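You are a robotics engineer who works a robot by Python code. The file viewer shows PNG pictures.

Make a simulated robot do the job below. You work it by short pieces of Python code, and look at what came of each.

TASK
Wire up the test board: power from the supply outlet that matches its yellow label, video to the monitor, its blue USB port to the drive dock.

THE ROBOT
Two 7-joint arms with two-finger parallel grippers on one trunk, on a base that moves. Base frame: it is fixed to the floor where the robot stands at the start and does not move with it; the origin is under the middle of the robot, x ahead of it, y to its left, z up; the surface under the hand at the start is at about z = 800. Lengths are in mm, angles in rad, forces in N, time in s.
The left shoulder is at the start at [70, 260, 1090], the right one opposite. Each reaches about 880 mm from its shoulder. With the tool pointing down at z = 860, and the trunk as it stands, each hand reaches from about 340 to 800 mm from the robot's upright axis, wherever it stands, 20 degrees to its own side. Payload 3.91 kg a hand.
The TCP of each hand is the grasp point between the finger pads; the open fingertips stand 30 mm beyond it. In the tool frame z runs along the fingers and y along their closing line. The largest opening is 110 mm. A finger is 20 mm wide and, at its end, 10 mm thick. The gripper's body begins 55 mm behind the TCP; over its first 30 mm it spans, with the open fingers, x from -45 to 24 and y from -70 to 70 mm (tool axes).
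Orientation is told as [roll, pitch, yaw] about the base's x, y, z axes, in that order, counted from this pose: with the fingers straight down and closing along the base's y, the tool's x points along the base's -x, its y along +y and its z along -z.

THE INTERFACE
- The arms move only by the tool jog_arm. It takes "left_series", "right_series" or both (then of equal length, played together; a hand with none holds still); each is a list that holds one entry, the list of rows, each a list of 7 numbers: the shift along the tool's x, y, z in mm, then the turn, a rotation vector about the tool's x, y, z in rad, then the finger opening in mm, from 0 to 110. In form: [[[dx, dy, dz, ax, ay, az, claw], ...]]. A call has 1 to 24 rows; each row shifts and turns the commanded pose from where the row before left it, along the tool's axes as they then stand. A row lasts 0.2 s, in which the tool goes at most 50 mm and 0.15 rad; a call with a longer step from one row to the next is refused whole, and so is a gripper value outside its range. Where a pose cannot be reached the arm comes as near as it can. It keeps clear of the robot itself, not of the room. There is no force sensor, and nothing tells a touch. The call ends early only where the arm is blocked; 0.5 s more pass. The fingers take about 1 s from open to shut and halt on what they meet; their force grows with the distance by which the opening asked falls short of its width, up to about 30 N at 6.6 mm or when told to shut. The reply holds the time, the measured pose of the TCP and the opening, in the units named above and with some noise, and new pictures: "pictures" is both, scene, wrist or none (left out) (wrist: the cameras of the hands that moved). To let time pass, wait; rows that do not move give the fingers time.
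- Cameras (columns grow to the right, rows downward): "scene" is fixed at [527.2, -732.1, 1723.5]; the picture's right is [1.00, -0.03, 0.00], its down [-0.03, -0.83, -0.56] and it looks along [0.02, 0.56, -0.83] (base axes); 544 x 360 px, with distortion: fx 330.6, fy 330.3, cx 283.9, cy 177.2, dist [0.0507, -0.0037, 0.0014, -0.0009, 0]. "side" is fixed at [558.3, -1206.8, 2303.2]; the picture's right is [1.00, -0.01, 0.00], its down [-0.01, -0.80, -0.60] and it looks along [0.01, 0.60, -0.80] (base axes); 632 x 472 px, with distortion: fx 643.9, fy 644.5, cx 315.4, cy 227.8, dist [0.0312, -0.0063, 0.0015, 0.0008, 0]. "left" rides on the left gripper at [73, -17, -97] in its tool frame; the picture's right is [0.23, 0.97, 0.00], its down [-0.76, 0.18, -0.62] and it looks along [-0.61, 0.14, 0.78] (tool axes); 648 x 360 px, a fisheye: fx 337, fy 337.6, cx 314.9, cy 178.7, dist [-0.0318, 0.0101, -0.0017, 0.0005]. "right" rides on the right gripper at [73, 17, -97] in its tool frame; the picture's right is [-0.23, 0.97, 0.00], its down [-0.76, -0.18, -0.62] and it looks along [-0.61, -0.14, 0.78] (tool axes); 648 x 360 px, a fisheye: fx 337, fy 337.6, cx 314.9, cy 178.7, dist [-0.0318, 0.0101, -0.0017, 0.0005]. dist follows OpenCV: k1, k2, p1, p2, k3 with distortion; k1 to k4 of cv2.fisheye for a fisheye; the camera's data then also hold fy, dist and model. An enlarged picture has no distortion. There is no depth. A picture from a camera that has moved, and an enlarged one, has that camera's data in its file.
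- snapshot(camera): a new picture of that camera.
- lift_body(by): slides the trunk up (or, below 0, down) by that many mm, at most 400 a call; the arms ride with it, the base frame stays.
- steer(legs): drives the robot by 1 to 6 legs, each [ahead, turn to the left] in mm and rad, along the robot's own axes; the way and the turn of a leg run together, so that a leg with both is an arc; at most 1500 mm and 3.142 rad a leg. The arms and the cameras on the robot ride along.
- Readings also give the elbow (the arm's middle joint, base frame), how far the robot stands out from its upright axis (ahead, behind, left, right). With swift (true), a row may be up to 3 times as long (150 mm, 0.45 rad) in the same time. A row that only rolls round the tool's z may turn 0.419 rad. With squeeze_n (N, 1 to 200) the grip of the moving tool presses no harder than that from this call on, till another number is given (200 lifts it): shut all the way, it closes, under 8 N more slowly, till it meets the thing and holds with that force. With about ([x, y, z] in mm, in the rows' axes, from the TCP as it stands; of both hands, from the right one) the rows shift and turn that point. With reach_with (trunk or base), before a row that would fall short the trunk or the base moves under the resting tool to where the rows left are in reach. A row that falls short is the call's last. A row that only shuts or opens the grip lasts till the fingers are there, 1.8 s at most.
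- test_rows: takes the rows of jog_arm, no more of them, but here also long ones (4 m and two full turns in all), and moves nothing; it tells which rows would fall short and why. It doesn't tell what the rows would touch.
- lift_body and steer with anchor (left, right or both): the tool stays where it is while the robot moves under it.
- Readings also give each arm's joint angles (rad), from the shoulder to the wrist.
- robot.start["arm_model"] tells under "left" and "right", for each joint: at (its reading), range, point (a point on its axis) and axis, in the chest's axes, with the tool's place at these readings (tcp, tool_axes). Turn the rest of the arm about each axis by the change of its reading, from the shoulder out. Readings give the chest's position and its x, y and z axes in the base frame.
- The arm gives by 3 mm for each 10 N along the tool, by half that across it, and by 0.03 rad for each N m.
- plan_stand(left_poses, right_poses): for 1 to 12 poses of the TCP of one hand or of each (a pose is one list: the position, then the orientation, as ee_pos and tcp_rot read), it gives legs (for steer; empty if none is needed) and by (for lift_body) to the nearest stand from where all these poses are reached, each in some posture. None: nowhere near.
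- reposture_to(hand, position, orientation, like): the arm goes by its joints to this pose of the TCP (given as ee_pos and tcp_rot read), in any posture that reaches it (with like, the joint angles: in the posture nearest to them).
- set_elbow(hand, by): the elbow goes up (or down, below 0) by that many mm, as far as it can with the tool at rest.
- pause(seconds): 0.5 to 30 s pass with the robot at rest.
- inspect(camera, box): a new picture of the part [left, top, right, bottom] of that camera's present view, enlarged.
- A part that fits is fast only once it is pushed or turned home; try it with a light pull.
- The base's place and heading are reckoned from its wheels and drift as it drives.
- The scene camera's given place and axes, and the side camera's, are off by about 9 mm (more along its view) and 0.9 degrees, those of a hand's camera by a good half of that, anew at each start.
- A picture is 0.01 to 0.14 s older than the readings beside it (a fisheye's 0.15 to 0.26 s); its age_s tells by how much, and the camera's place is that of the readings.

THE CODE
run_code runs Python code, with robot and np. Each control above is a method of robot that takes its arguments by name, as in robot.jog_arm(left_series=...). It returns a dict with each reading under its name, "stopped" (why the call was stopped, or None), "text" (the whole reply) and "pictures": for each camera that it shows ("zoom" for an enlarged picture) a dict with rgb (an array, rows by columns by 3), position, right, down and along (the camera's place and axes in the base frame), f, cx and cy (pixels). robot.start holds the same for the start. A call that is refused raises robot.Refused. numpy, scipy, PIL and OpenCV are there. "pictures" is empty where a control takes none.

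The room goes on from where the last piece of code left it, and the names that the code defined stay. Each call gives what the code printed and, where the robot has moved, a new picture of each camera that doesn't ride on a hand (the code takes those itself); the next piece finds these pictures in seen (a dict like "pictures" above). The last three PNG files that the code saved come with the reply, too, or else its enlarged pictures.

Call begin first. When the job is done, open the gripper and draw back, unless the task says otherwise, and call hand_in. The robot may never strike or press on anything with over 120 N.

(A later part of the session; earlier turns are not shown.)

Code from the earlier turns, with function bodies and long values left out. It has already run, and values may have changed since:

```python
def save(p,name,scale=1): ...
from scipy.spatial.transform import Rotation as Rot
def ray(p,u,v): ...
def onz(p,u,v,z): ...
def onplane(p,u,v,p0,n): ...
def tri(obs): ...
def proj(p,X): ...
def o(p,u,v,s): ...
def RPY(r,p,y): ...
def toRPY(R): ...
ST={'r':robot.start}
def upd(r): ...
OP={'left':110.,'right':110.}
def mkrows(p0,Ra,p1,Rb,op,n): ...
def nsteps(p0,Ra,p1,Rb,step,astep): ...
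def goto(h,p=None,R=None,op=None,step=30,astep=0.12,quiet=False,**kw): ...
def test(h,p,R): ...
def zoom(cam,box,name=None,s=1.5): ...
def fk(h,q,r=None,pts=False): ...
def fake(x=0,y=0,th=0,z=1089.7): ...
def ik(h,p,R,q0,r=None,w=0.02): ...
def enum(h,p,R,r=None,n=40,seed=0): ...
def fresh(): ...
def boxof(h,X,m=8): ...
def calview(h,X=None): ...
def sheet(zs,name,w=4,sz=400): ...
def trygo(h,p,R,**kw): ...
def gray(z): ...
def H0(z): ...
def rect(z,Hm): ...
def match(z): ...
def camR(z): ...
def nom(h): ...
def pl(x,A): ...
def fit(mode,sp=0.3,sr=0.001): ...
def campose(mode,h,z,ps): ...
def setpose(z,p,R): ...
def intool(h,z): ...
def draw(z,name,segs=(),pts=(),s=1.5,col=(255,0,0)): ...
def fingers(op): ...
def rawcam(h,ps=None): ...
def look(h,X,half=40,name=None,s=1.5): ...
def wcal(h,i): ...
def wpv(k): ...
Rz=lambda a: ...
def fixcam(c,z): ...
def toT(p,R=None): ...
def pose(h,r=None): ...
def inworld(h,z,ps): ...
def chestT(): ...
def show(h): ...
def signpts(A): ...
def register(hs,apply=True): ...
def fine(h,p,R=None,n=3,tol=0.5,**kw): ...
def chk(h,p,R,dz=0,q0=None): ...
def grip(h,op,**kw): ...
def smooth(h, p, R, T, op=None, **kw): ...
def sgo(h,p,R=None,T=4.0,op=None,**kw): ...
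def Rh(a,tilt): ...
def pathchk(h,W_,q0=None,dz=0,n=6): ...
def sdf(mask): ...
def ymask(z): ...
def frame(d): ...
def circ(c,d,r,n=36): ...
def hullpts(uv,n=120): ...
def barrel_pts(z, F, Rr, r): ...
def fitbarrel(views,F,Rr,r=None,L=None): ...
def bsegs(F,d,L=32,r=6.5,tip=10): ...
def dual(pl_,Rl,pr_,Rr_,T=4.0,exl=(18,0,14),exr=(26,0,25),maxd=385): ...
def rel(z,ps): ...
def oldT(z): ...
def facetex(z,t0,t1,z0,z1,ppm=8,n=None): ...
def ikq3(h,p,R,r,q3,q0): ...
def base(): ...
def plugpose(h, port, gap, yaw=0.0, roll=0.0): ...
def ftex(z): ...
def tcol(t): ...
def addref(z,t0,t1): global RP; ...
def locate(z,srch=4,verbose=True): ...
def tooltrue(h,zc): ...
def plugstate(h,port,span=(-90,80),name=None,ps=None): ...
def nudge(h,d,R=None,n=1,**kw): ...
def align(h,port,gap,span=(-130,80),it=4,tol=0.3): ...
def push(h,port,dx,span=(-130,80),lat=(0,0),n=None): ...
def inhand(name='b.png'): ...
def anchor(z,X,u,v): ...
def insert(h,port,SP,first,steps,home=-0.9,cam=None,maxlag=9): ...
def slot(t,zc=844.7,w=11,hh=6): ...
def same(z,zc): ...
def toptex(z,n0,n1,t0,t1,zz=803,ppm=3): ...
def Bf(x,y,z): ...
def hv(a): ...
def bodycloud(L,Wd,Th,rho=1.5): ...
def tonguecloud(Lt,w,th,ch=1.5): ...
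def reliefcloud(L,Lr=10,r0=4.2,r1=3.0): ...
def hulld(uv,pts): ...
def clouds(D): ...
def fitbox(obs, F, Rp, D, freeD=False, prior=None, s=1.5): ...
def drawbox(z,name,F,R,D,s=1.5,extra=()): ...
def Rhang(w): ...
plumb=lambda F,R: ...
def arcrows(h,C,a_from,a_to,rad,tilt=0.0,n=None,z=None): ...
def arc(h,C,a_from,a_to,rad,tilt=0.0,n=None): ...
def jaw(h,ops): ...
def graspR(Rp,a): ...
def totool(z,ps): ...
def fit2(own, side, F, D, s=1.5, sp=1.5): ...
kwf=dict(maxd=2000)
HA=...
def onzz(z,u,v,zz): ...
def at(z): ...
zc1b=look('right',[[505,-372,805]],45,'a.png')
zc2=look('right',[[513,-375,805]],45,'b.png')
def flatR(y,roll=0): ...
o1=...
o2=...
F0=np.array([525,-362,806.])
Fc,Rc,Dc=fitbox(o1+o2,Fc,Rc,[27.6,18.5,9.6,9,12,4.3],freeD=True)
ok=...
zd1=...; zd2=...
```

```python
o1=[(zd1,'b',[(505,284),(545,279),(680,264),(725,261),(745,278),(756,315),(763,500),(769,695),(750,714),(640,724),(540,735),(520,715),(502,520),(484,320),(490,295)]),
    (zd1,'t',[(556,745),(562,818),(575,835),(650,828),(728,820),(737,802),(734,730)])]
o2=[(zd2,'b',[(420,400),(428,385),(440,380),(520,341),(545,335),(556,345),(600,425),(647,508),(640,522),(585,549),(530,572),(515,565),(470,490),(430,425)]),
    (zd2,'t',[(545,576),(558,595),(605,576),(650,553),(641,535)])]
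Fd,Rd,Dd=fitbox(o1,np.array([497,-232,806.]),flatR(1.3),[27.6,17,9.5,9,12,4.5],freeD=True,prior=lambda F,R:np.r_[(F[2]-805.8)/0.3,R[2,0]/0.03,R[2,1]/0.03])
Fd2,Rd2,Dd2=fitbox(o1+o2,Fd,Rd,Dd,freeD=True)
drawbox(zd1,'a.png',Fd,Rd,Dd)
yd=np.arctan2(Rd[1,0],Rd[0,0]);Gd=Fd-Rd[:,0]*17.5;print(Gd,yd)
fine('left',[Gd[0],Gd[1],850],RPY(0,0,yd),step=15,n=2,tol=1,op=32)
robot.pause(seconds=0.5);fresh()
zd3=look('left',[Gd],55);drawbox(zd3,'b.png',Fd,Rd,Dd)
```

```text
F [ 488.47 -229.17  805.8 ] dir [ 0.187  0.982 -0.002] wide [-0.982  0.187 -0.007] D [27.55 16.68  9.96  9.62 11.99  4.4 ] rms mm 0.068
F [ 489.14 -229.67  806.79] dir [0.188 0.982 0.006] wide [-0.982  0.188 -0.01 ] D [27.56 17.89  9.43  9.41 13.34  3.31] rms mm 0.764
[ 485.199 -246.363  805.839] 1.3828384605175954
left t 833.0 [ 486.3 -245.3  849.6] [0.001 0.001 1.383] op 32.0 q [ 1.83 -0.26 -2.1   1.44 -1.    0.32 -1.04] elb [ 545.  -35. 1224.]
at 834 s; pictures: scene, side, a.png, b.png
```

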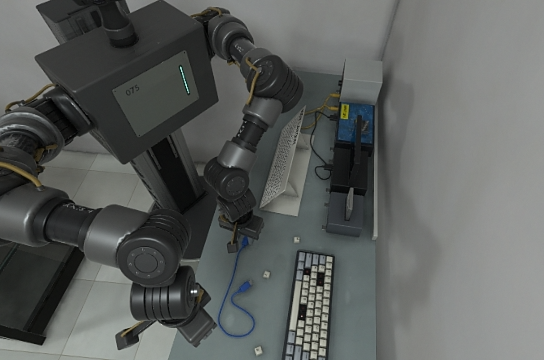

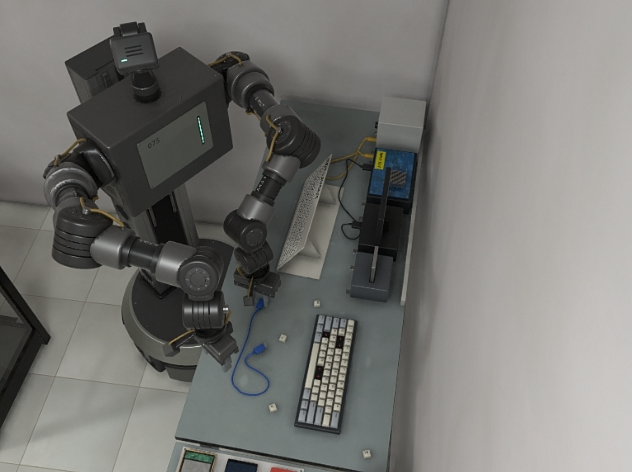

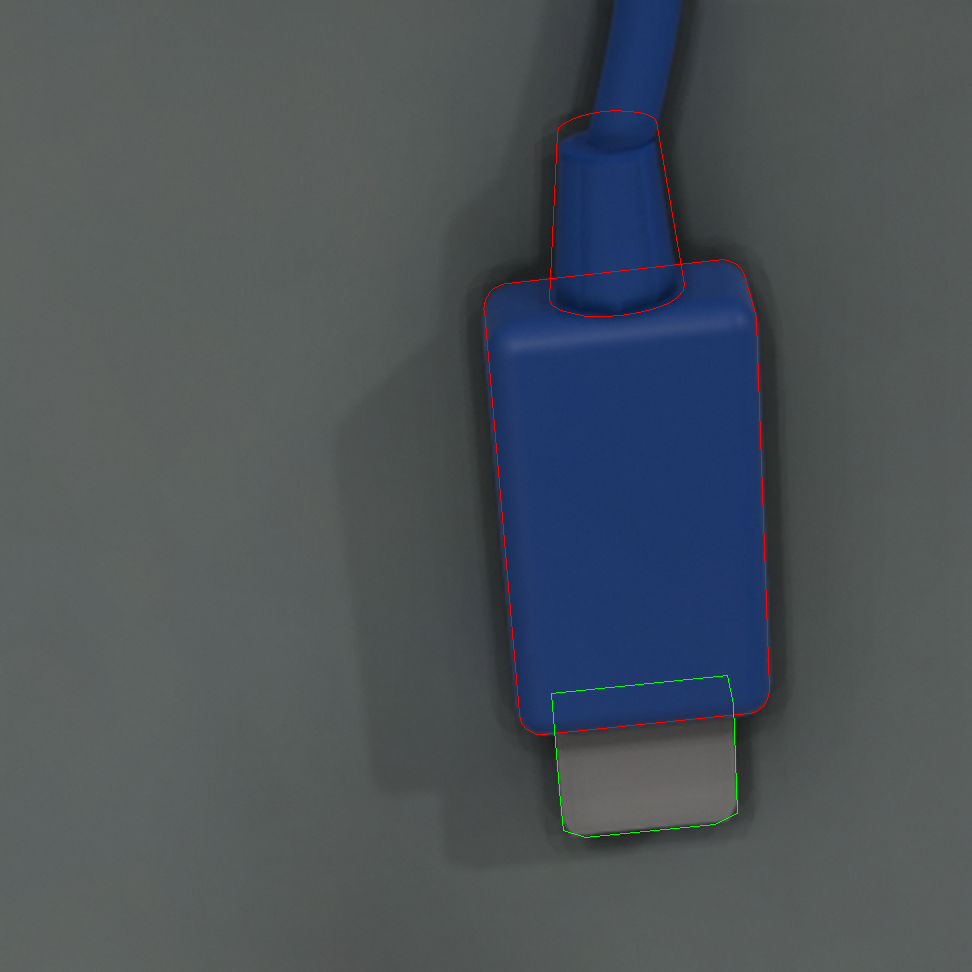

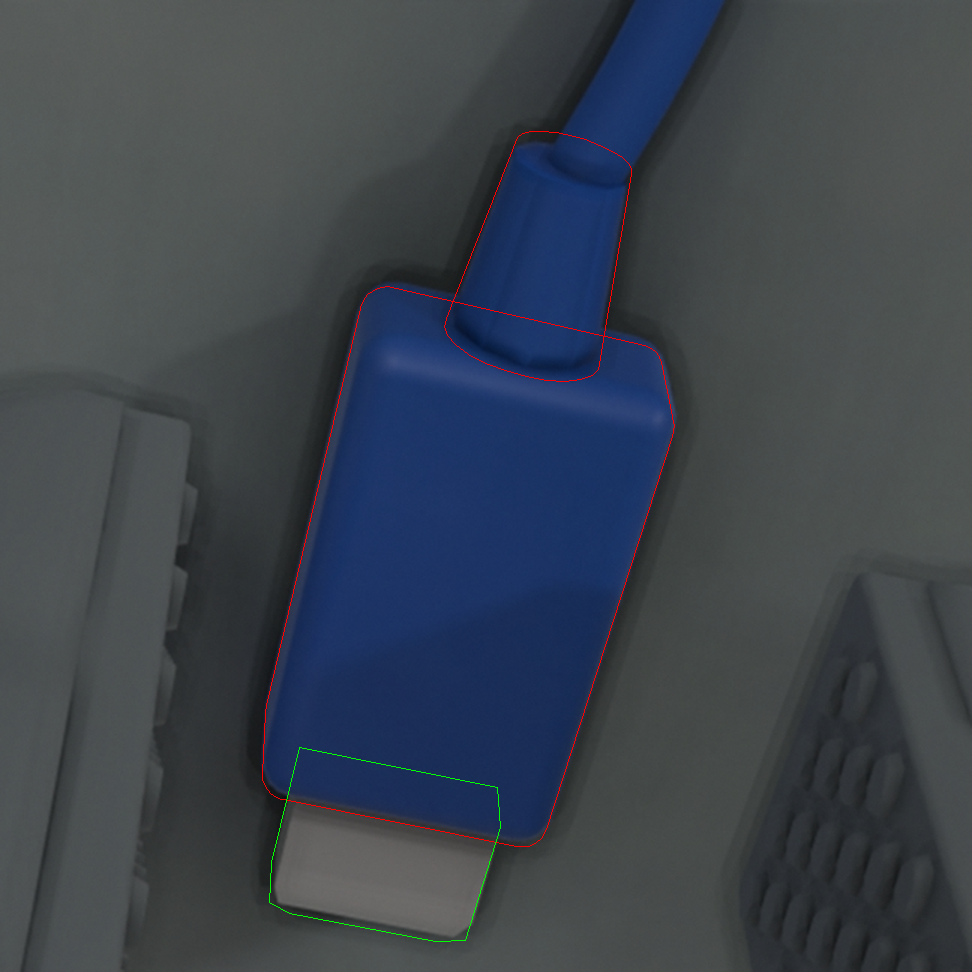

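```python
DU=[27.6,16.8,9.7,9.3,12.0,4.4]
Gd=Fd-Rd[:,0]*17.0
fine('left',[Gd[0],Gd[1],832],RPY(0,0,yd),step=6,n=2,tol=0.7,op=28)
robot.pause(seconds=0.5);fresh();show('left')
zd4=look('left',[Gd],55);drawbox(zd4,'a.png',Fd,Rd,DU)
zd5=look('right',[Gd],22,'b.png')
```

```text
left t 835.4 [ 485.4 -245.8  832.8] [0.001 0.001 1.381] op 27.7 q [ 1.8  -0.26 -2.12  1.42 -0.99  0.3  -1.05] elb [ 543.  -38. 1211.]
left t 836.4 [ 485.4 -245.7  832.8] [0.001 0.001 1.383] op 27.7 q [ 1.8  -0.26 -2.12  1.42 -0.99  0.3  -1.05] elb [ 543.  -38. 1211.]
at 836 s; pictures: scene, side, a.png, b.png
```

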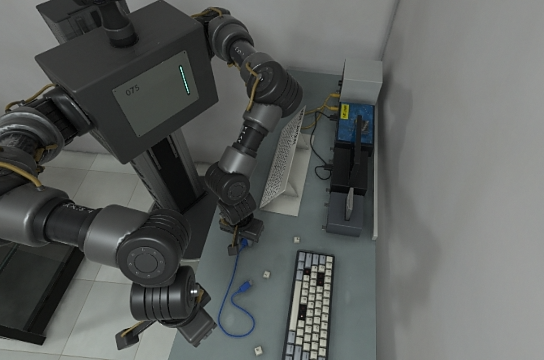

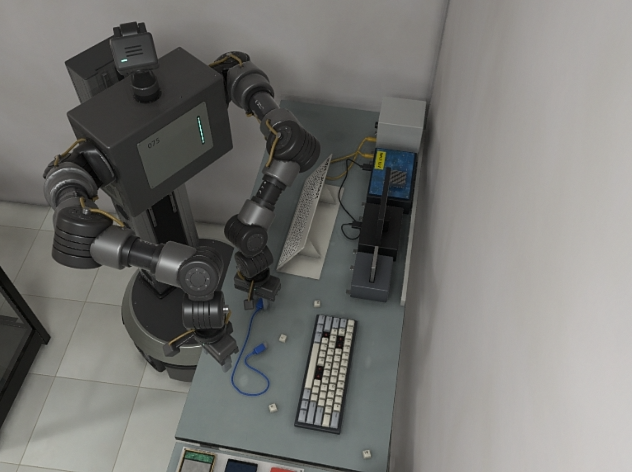

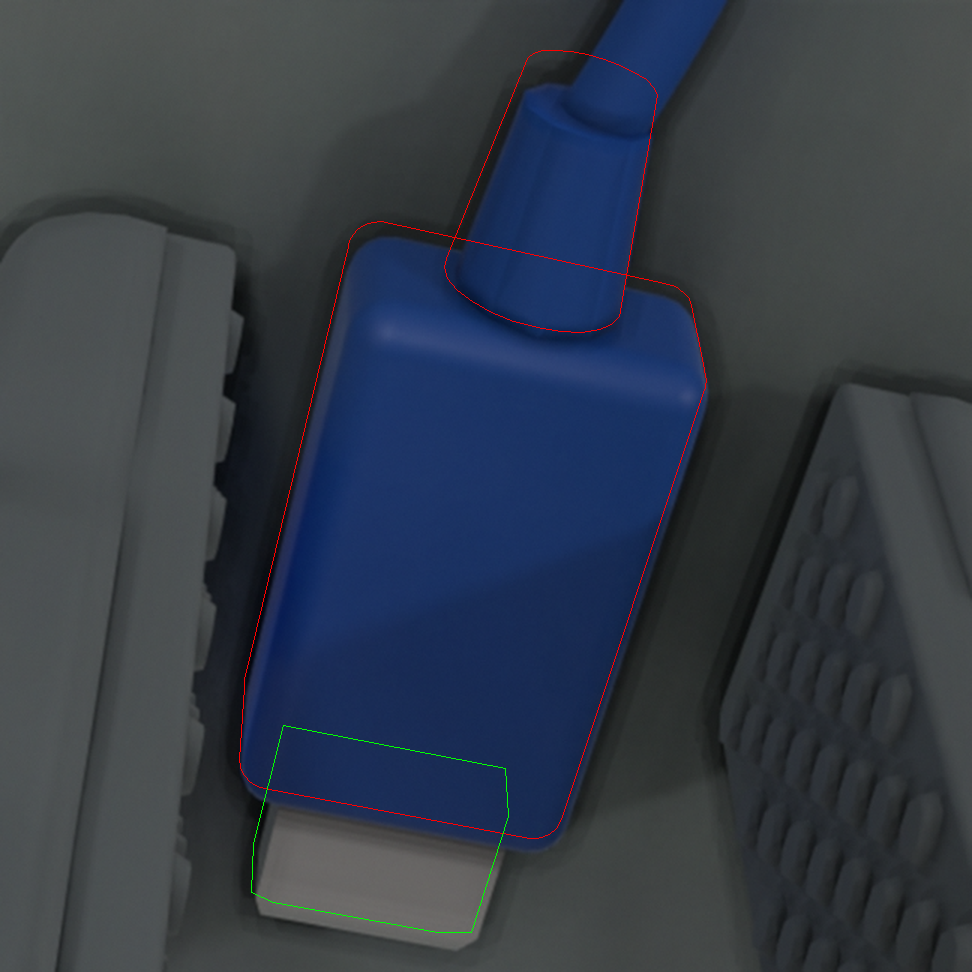

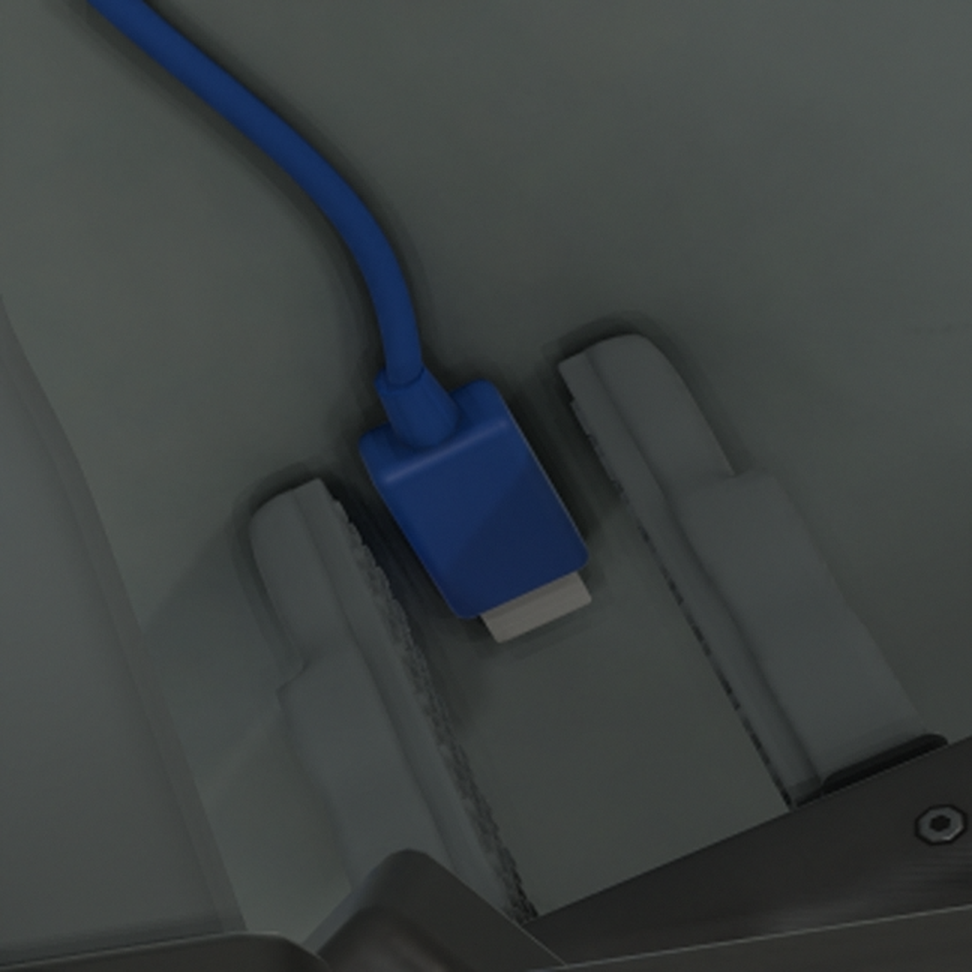

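```python
nudge('left',[0,0,-0.6],n=2)
jaw('left',[24,21,19,17,15,13]);grip('left',0);fresh();show('left')
h0=zoom('left',[265,65,385,185])
p,R=pose('left')
sgo('left',p+[0,0,50],R,1.6)
robot.pause(seconds=0.6);fresh()
hzl=zoom('left',[265,65,385,185],'a.png');hzlt=intool('left',hzl)
p,R=pose('left')
zs=look('right',[p+R@[-28,0,26],p+R@[25,0,26]],22,'b.png')
zoom('side',[200,280,300,410],'c.png')
```

```text
left t 838.7 [ 486.  -246.2  831.7] [0.001 0.    1.383] op 15.9 q [ 1.79 -0.26 -2.13  1.41 -0.99  0.3  -1.05] elb [ 544.  -40. 1207.]
left t 839.3 [ 485.9 -246.2  831.6] [0.001 0.    1.383] op 15.9 q [ 1.79 -0.26 -2.13  1.41 -0.99  0.3  -1.05] elb [ 544.  -40. 1207.]
left t 841.2 [ 485.3 -245.4  882.6] [0.001 0.    1.381] op 15.9 q [ 1.89 -0.24 -2.06  1.46 -1.04  0.37 -1.04] elb [ 541.  -32. 1246.]
at 842 s; pictures: scene, side, a.png, b.png, c.png
```

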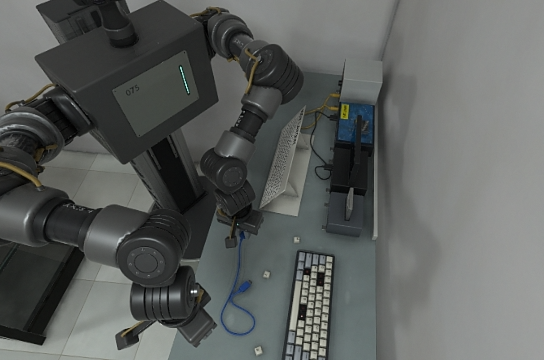

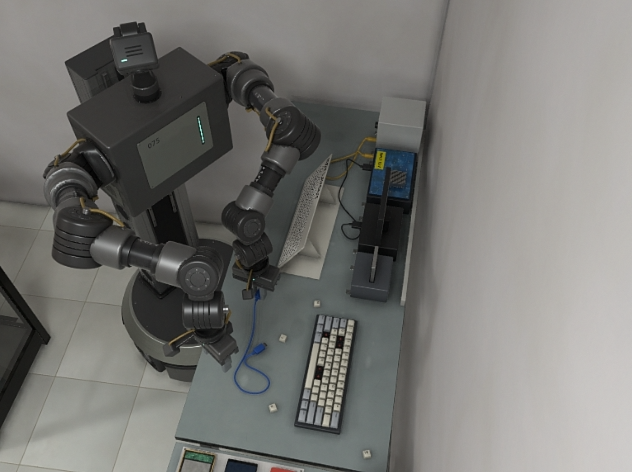

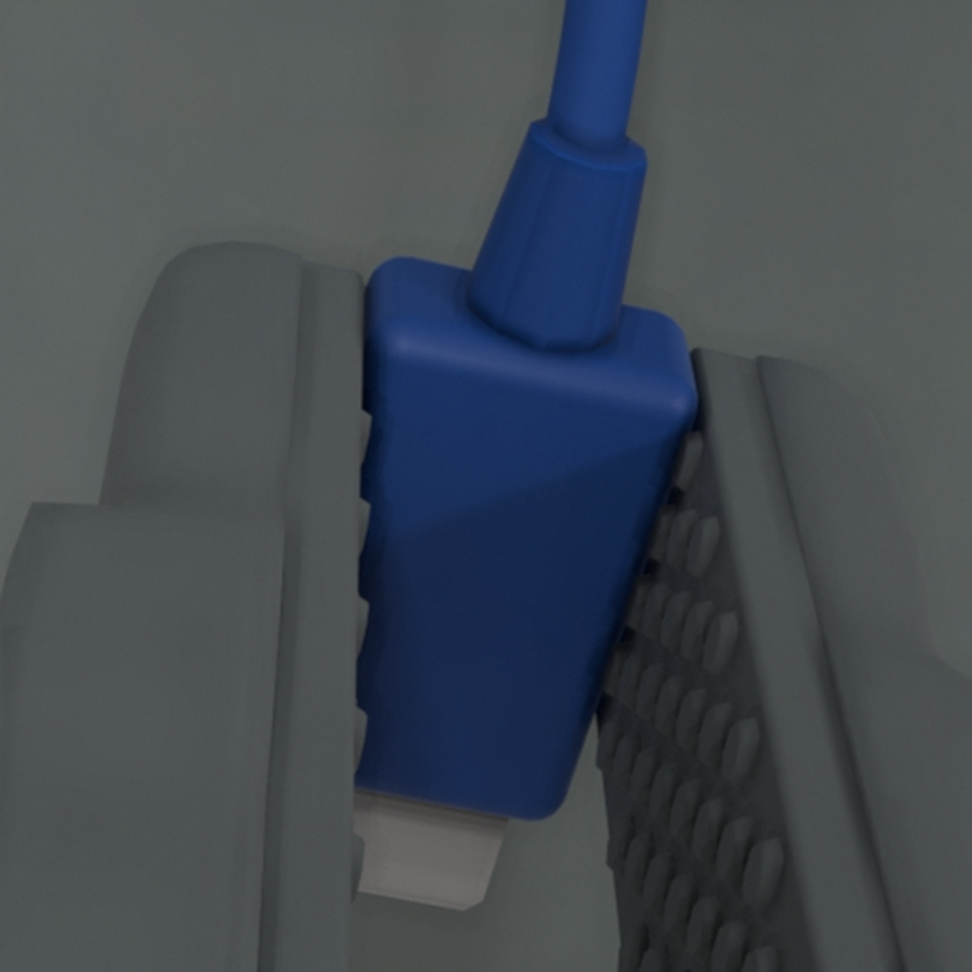

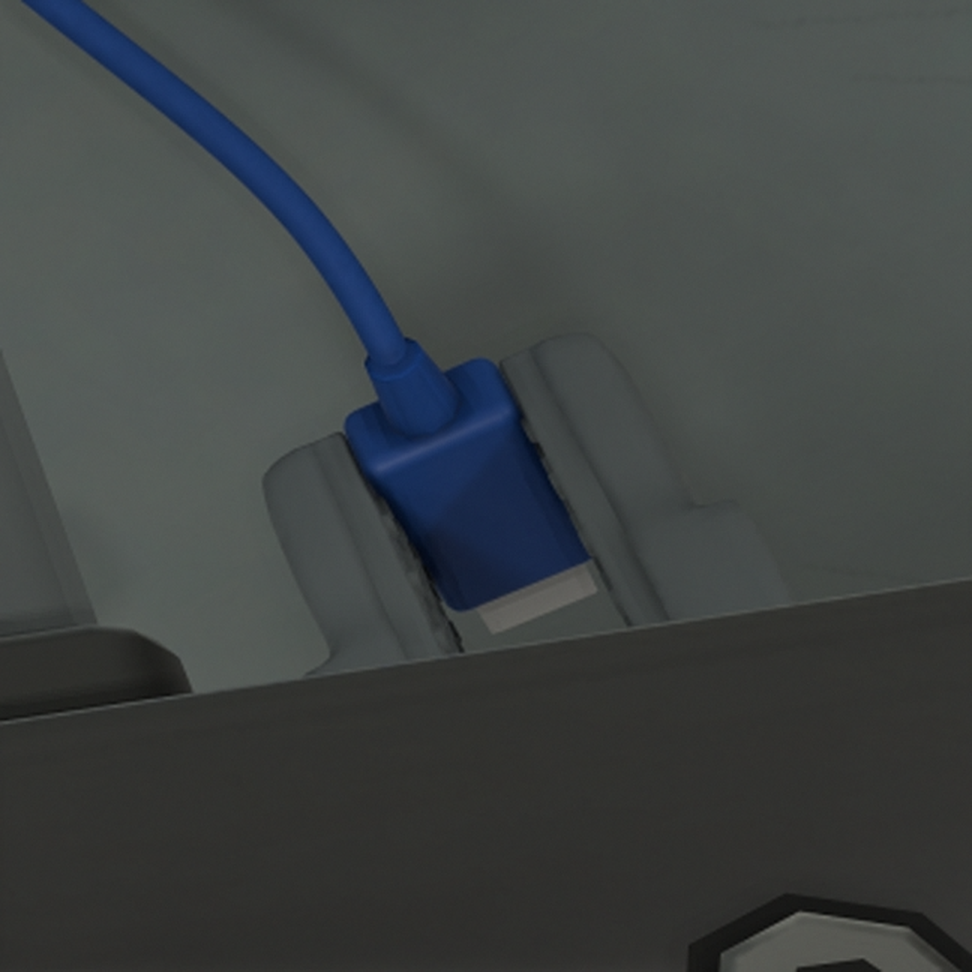

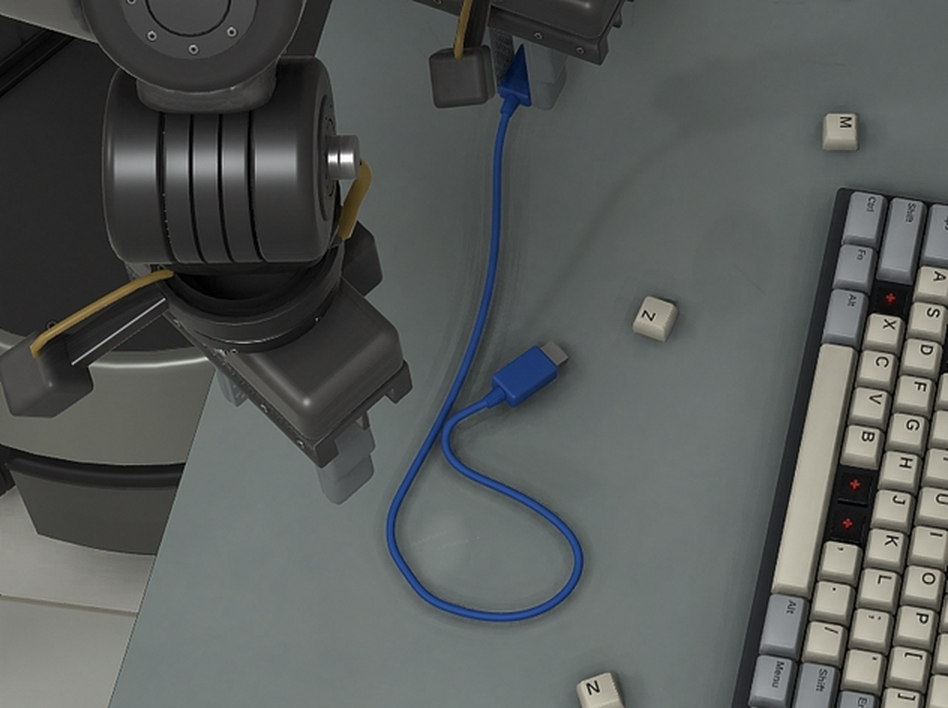

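```python
sgo('left',[448,-190,900],RPY(0,0,1.5),2.4)
sgo('right',[503,-395,915],RPY(0,0,0.9),2.4)
robot.pause(seconds=1);fresh()
ze1=look('right',[[515,-375,805]],45,'a.png');save(robot.snapshot(camera='right')['pictures']['right'],'b.png',1.5)
zoom('side',[200,280,300,410],'c.png')
```

```text
left t 844.8 [ 447.9 -189.1  898.6] [-0.002  0.003  1.498] op 15.9 q [ 1.92 -0.14 -1.94  1.78 -1.09  0.25 -0.72] elb [ 561.    0. 1260.]
right t 847.4 [ 502.1 -393.7  914.1] [-0.003  0.002  0.911] op 50.0 q [ 1.91  0.32 -2.09  1.53 -1.18  0.34  1.29] elb [ 280. -450. 1252.]
at 849 s; pictures: scene, side, a.png, b.png, c.png
```

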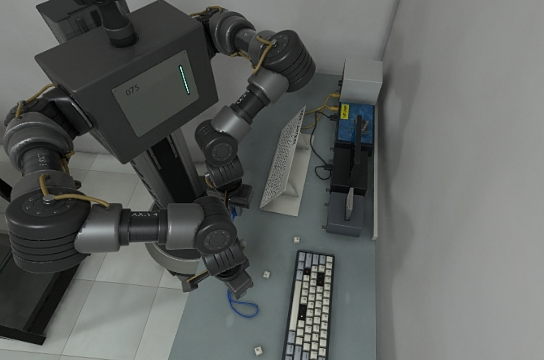

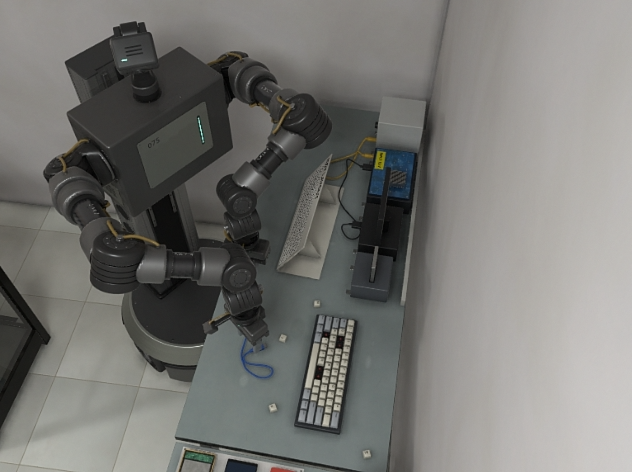

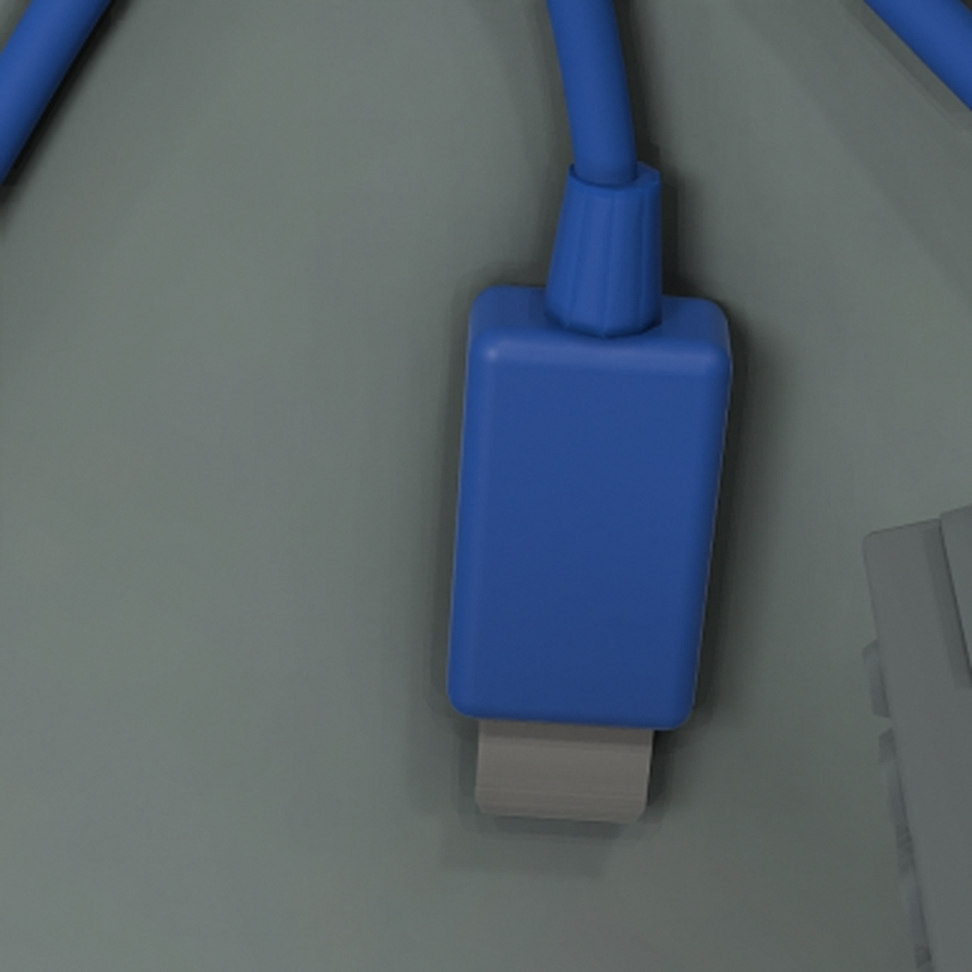

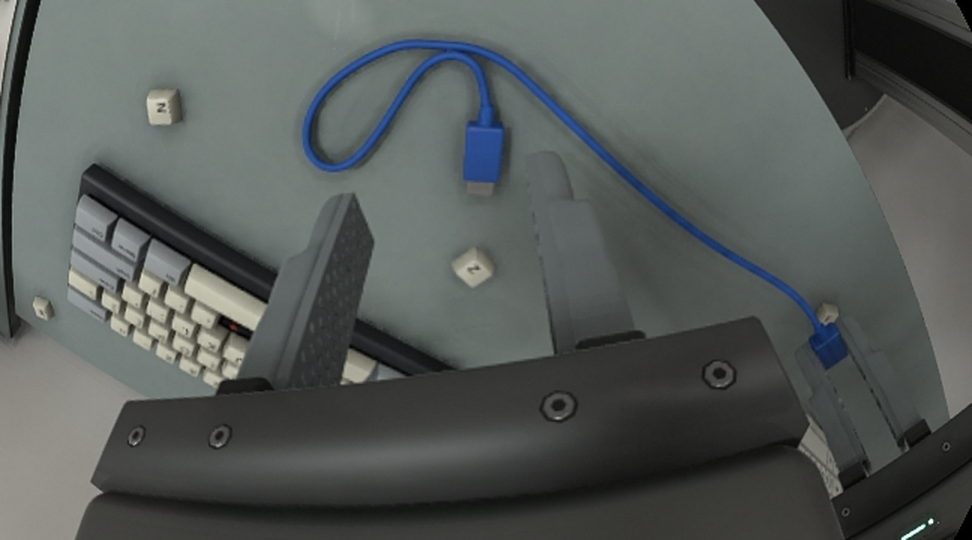

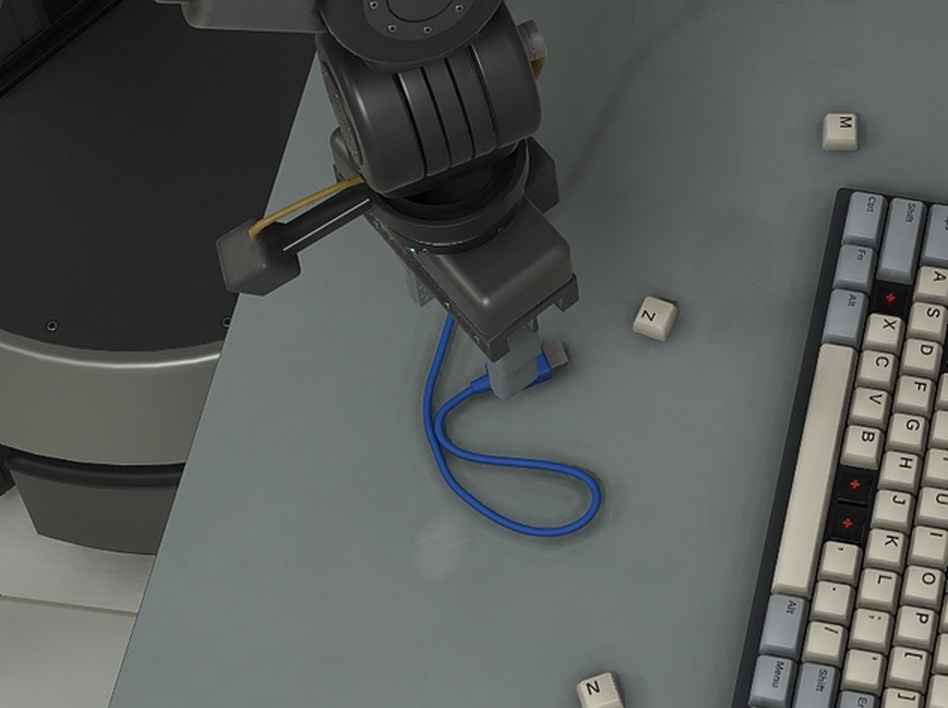

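```python
o1=[(ze1,'b',[(495,285),(540,288),(670,296),(705,299),(726,318),(732,365),(712,550),(693,712),(675,729),(570,723),(470,716),(449,695),(458,520),(469,325),(476,297)]),
    (ze1,'t',[(479,728),(475,798),(487,814),(560,818),(632,823),(646,808),(654,740)])]
Fe,Re,_=fitbox(o1,np.array([525,-368,806.]),flatR(0.55),DU)
Fe,Re,_=fitbox(o1,Fe,Re,DU,prior=lambda F,R:np.r_[(min((bodycloud(*DU[:3])@R.T+F)[:,2])-801)/0.3])
drawbox(ze1,'a.png',Fe,Re,DU)
ye=np.arctan2(Re[1,0],Re[0,0]);Ge=Fe-Re[:,0]*17;print(Ge,ye)
fine('right',[Ge[0],Ge[1],852],RPY(0,0,ye),step=15,n=2,tol=1,op=32)
robot.pause(seconds=0.5);fresh()
ze2=look('right',[Ge],55);drawbox(ze2,'b.png',Fe,Re,DU)
```

```text
F [ 522.06 -362.31  806.41] dir [0.823 0.567 0.029] wide [-0.567  0.824 -0.007] D [27.6 16.8  9.7  9.3 12.   4.4] rms mm 0.063
F [ 522.   -362.35  806.53] dir [0.823 0.567 0.026] wide [-0.567  0.824 -0.006] D [27.6 16.8  9.7  9.3 12.   4.4] rms mm 0.062
[ 508.009 -371.994  806.094] 0.6031837709147356
right t 850.9 [ 507.1 -370.5  851.7] [-0.005  0.     0.597] op 32.1 q [ 1.77  0.28 -2.06  1.51 -1.15  0.21  1.63] elb [ 297. -445. 1205.]
at 852 s; pictures: scene, side, a.png, b.png
```

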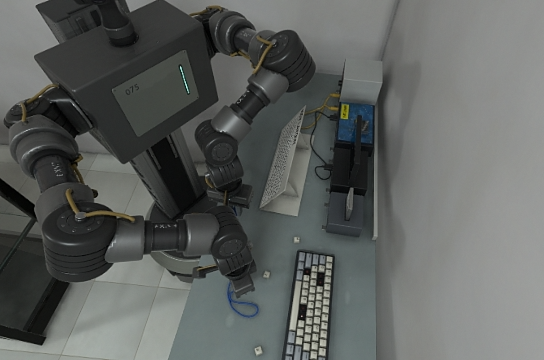

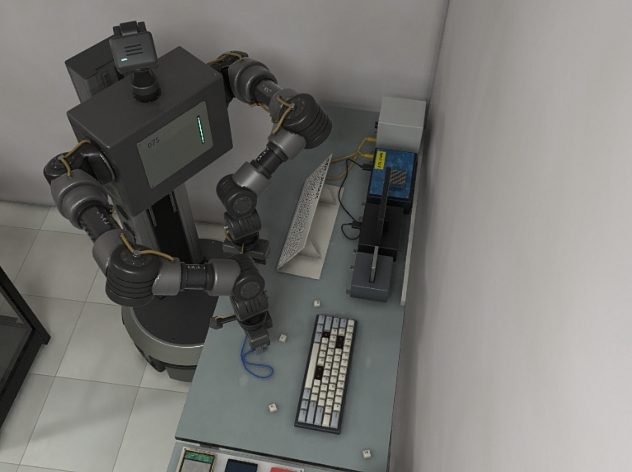

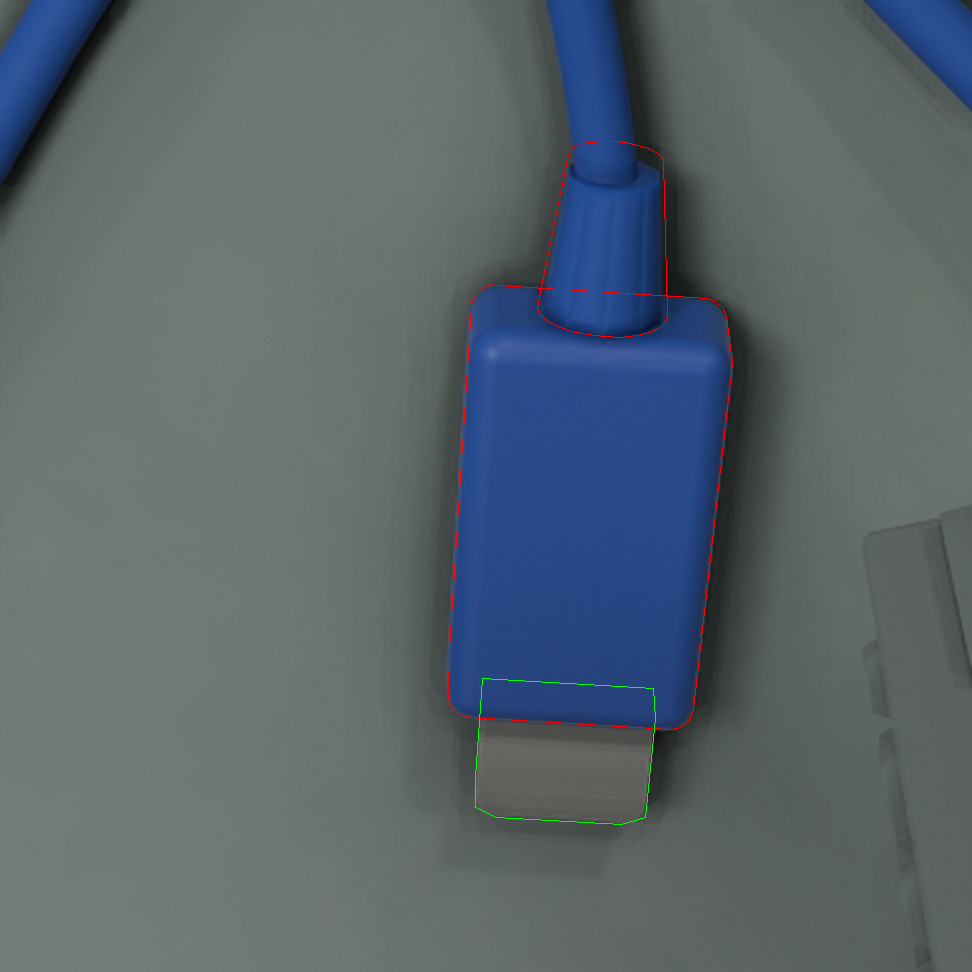

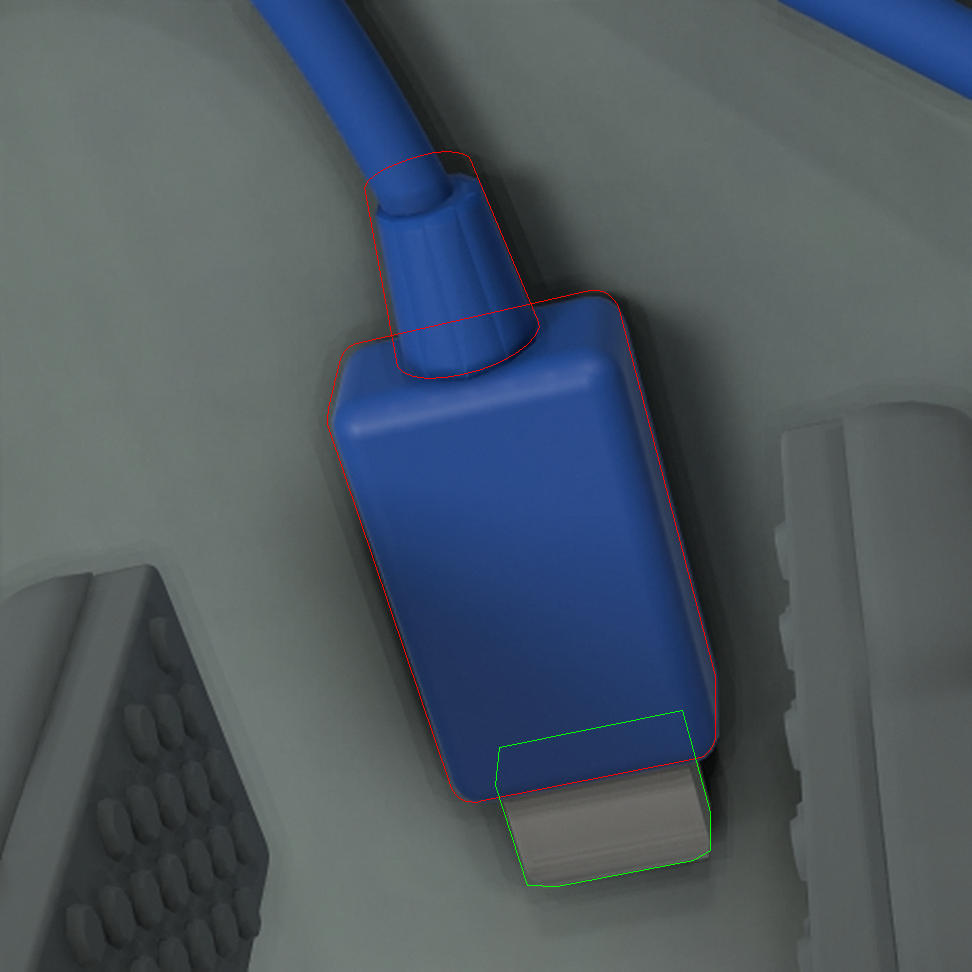

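```python
fine('right',[Ge[0],Ge[1],832.3],RPY(0,0,ye),step=6,n=2,tol=0.7,op=28)
robot.pause(seconds=0.5);fresh();show('right')
ze3=look('right',[Ge],55);drawbox(ze3,'a.png',Fe,Re,DU)
jaw('right',[24,21,19,17,15,13]);grip('right',0);fresh();show('right')
p,R=pose('right')
if 14.5<ST['r']['right_opening']<17.5:
    sgo('right',p+[0,0,60],R,1.8)
robot.pause(seconds=0.6);fresh()
hzr=zoom('right',[235,70,355,190],'b.png');hzrt=intool('right',hzr)
zoom('side',[200,280,300,410],'c.png')
```

```text
right t 853.7 [ 509.1 -371.2  833.7] [0.    0.008 0.608] op 28.4 q [ 1.73  0.27 -2.07  1.47 -1.14  0.2   1.6 ] elb [ 305. -442. 1193.]
right t 854.7 [ 509.  -371.7  833.6] [-0.     0.009  0.605] op 28.4 q [ 1.73  0.27 -2.07  1.47 -1.14  0.2   1.6 ] elb [ 305. -442. 1193.]
right t 857.0 [ 509.1 -371.1  833.1] [0.001 0.006 0.606] op 15.9 q [ 1.73  0.27 -2.07  1.47 -1.13  0.2   1.6 ] elb [ 305. -441. 1190.]
right t 857.5 [ 509.1 -371.1  833.1] [0.001 0.006 0.606] op 15.9 q [ 1.73  0.27 -2.07  1.47 -1.13  0.2   1.6 ] elb [ 305. -441. 1190.]
right t 859.6 [ 510.7 -370.7  894.4] [0.001 0.006 0.606] op 15.9 q [ 1.85  0.28 -2.04  1.52 -1.2   0.29  1.62] elb [ 293. -443. 1234.]
at 861 s; pictures: scene, side, a.png, b.png, c.png
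```

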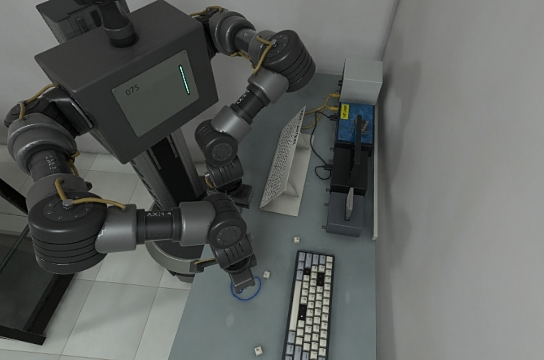

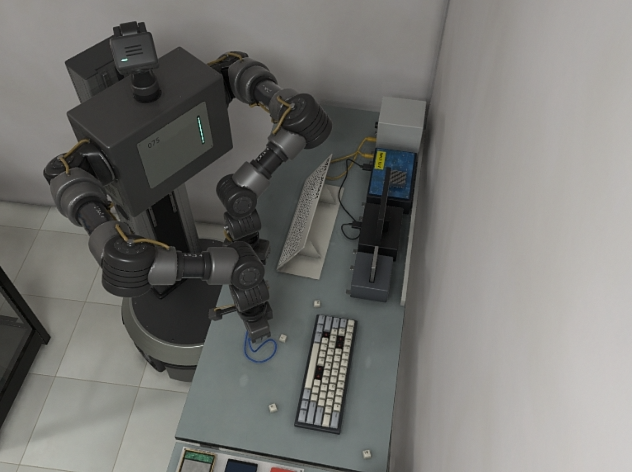

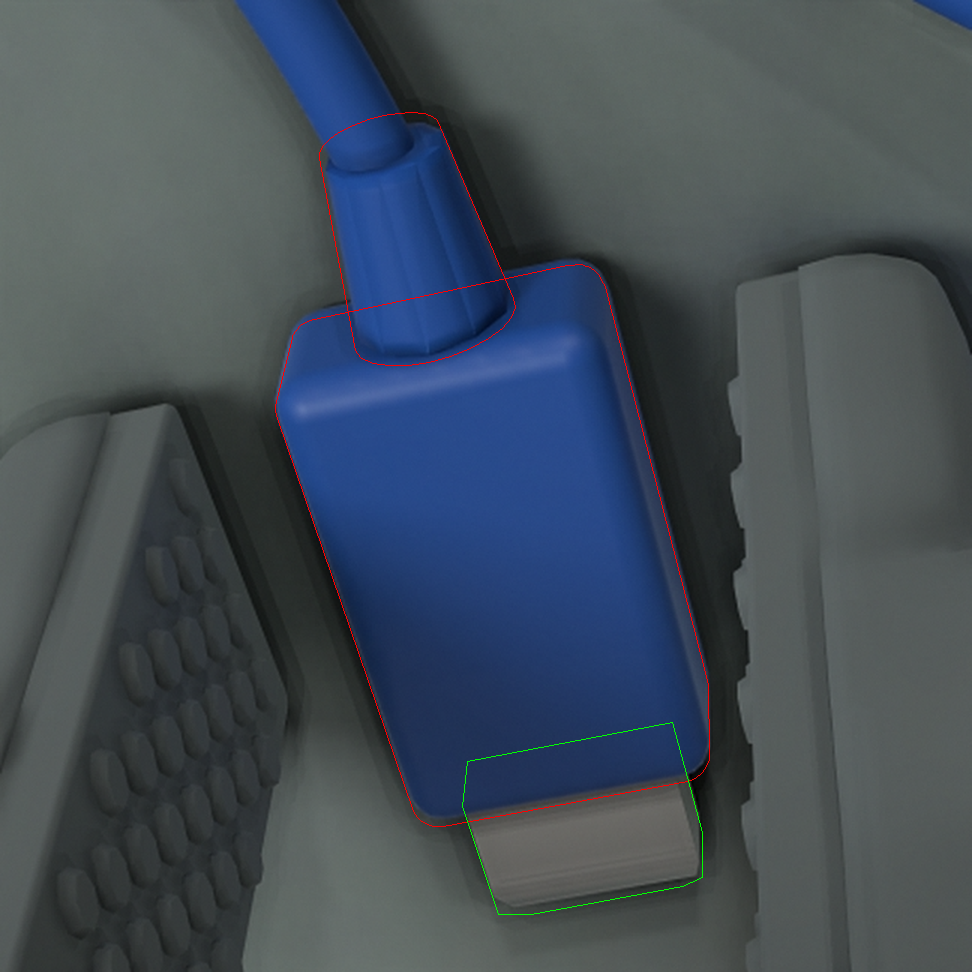

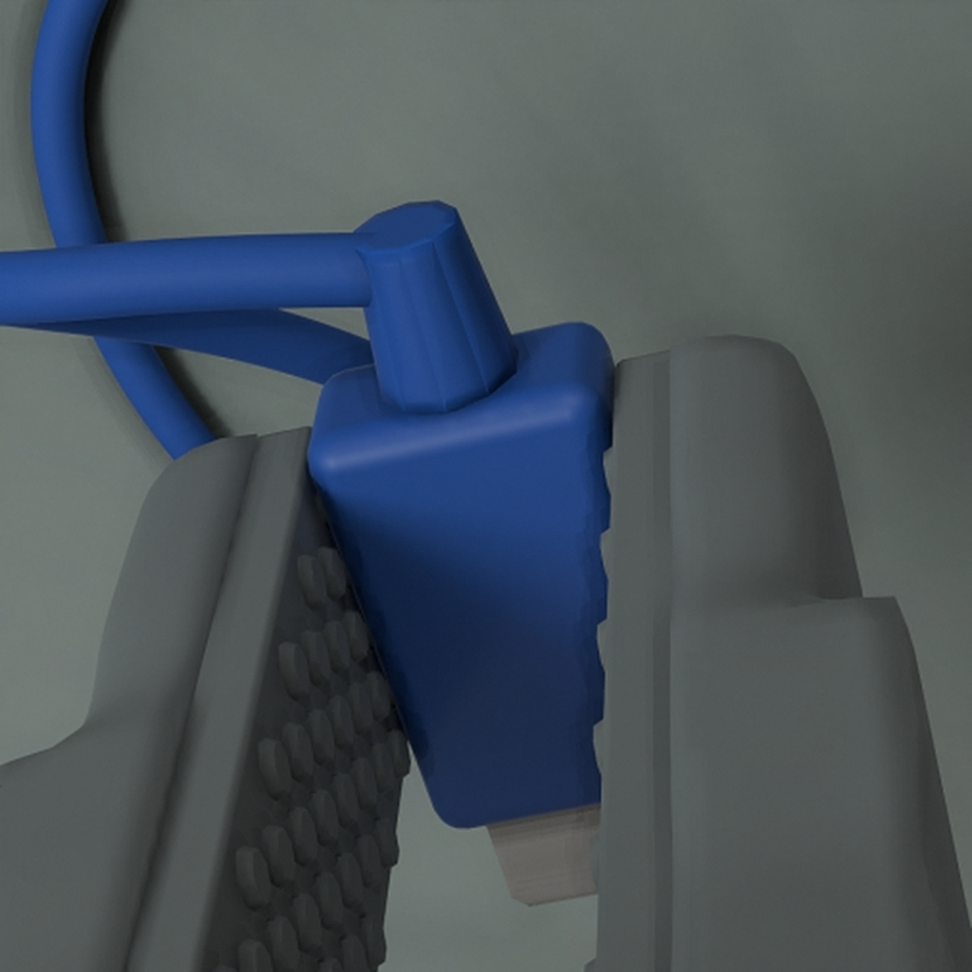

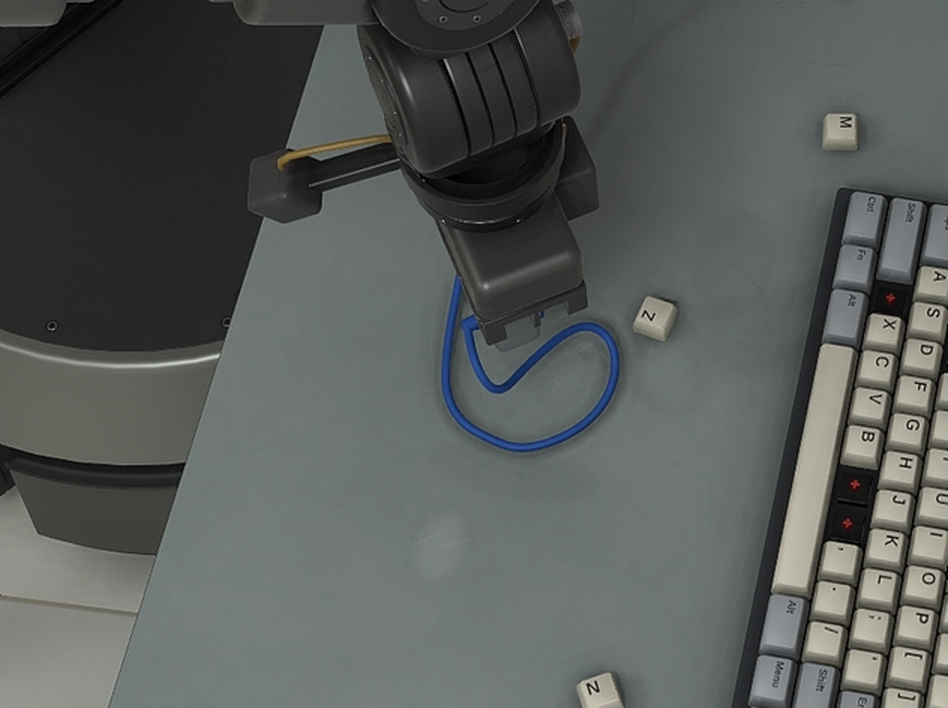

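```python
sgo('right',[470,-440,950],RPY(0,0,0.7),3.0)
fresh();zoom('side',[180,280,300,410],'a.png')
kwu=dict(exl=(19,0,26),exr=(19,0,26),maxd=440)
ok=dual([440,-190,1060],RPY(0,0,1.6),[450,-450,1080],RPY(0,0,0.7),T=4.0,**kwu)
robot.pause(seconds=1);zoom('side',[160,240,320,410],'b.png')
```

```text
right t 864.1 [ 468.3 -440.8  949.5] [-0.005  0.003  0.698] op 15.9 q [ 1.98  0.44 -2.09  1.57 -1.24  0.36  1.4 ] elb [ 237. -476. 1275.]
left t 868.8 [ 439.8 -188.6 1060.6] [0.    0.002 1.602] op 15.9 q [ 2.22 -0.09 -1.75  1.73 -1.22  0.59 -0.67] elb [ 531.   36. 1365.]
right t 868.8 [ 450.8 -449.9 1079. ] [ 0.002 -0.003  0.7  ] op 15.9 q [ 2.28  0.41 -2.2   1.52 -1.31  0.65  1.29] elb [ 202. -443. 1360.]
span 254
at 870 s; pictures: scene, side, a.png, b.png
```

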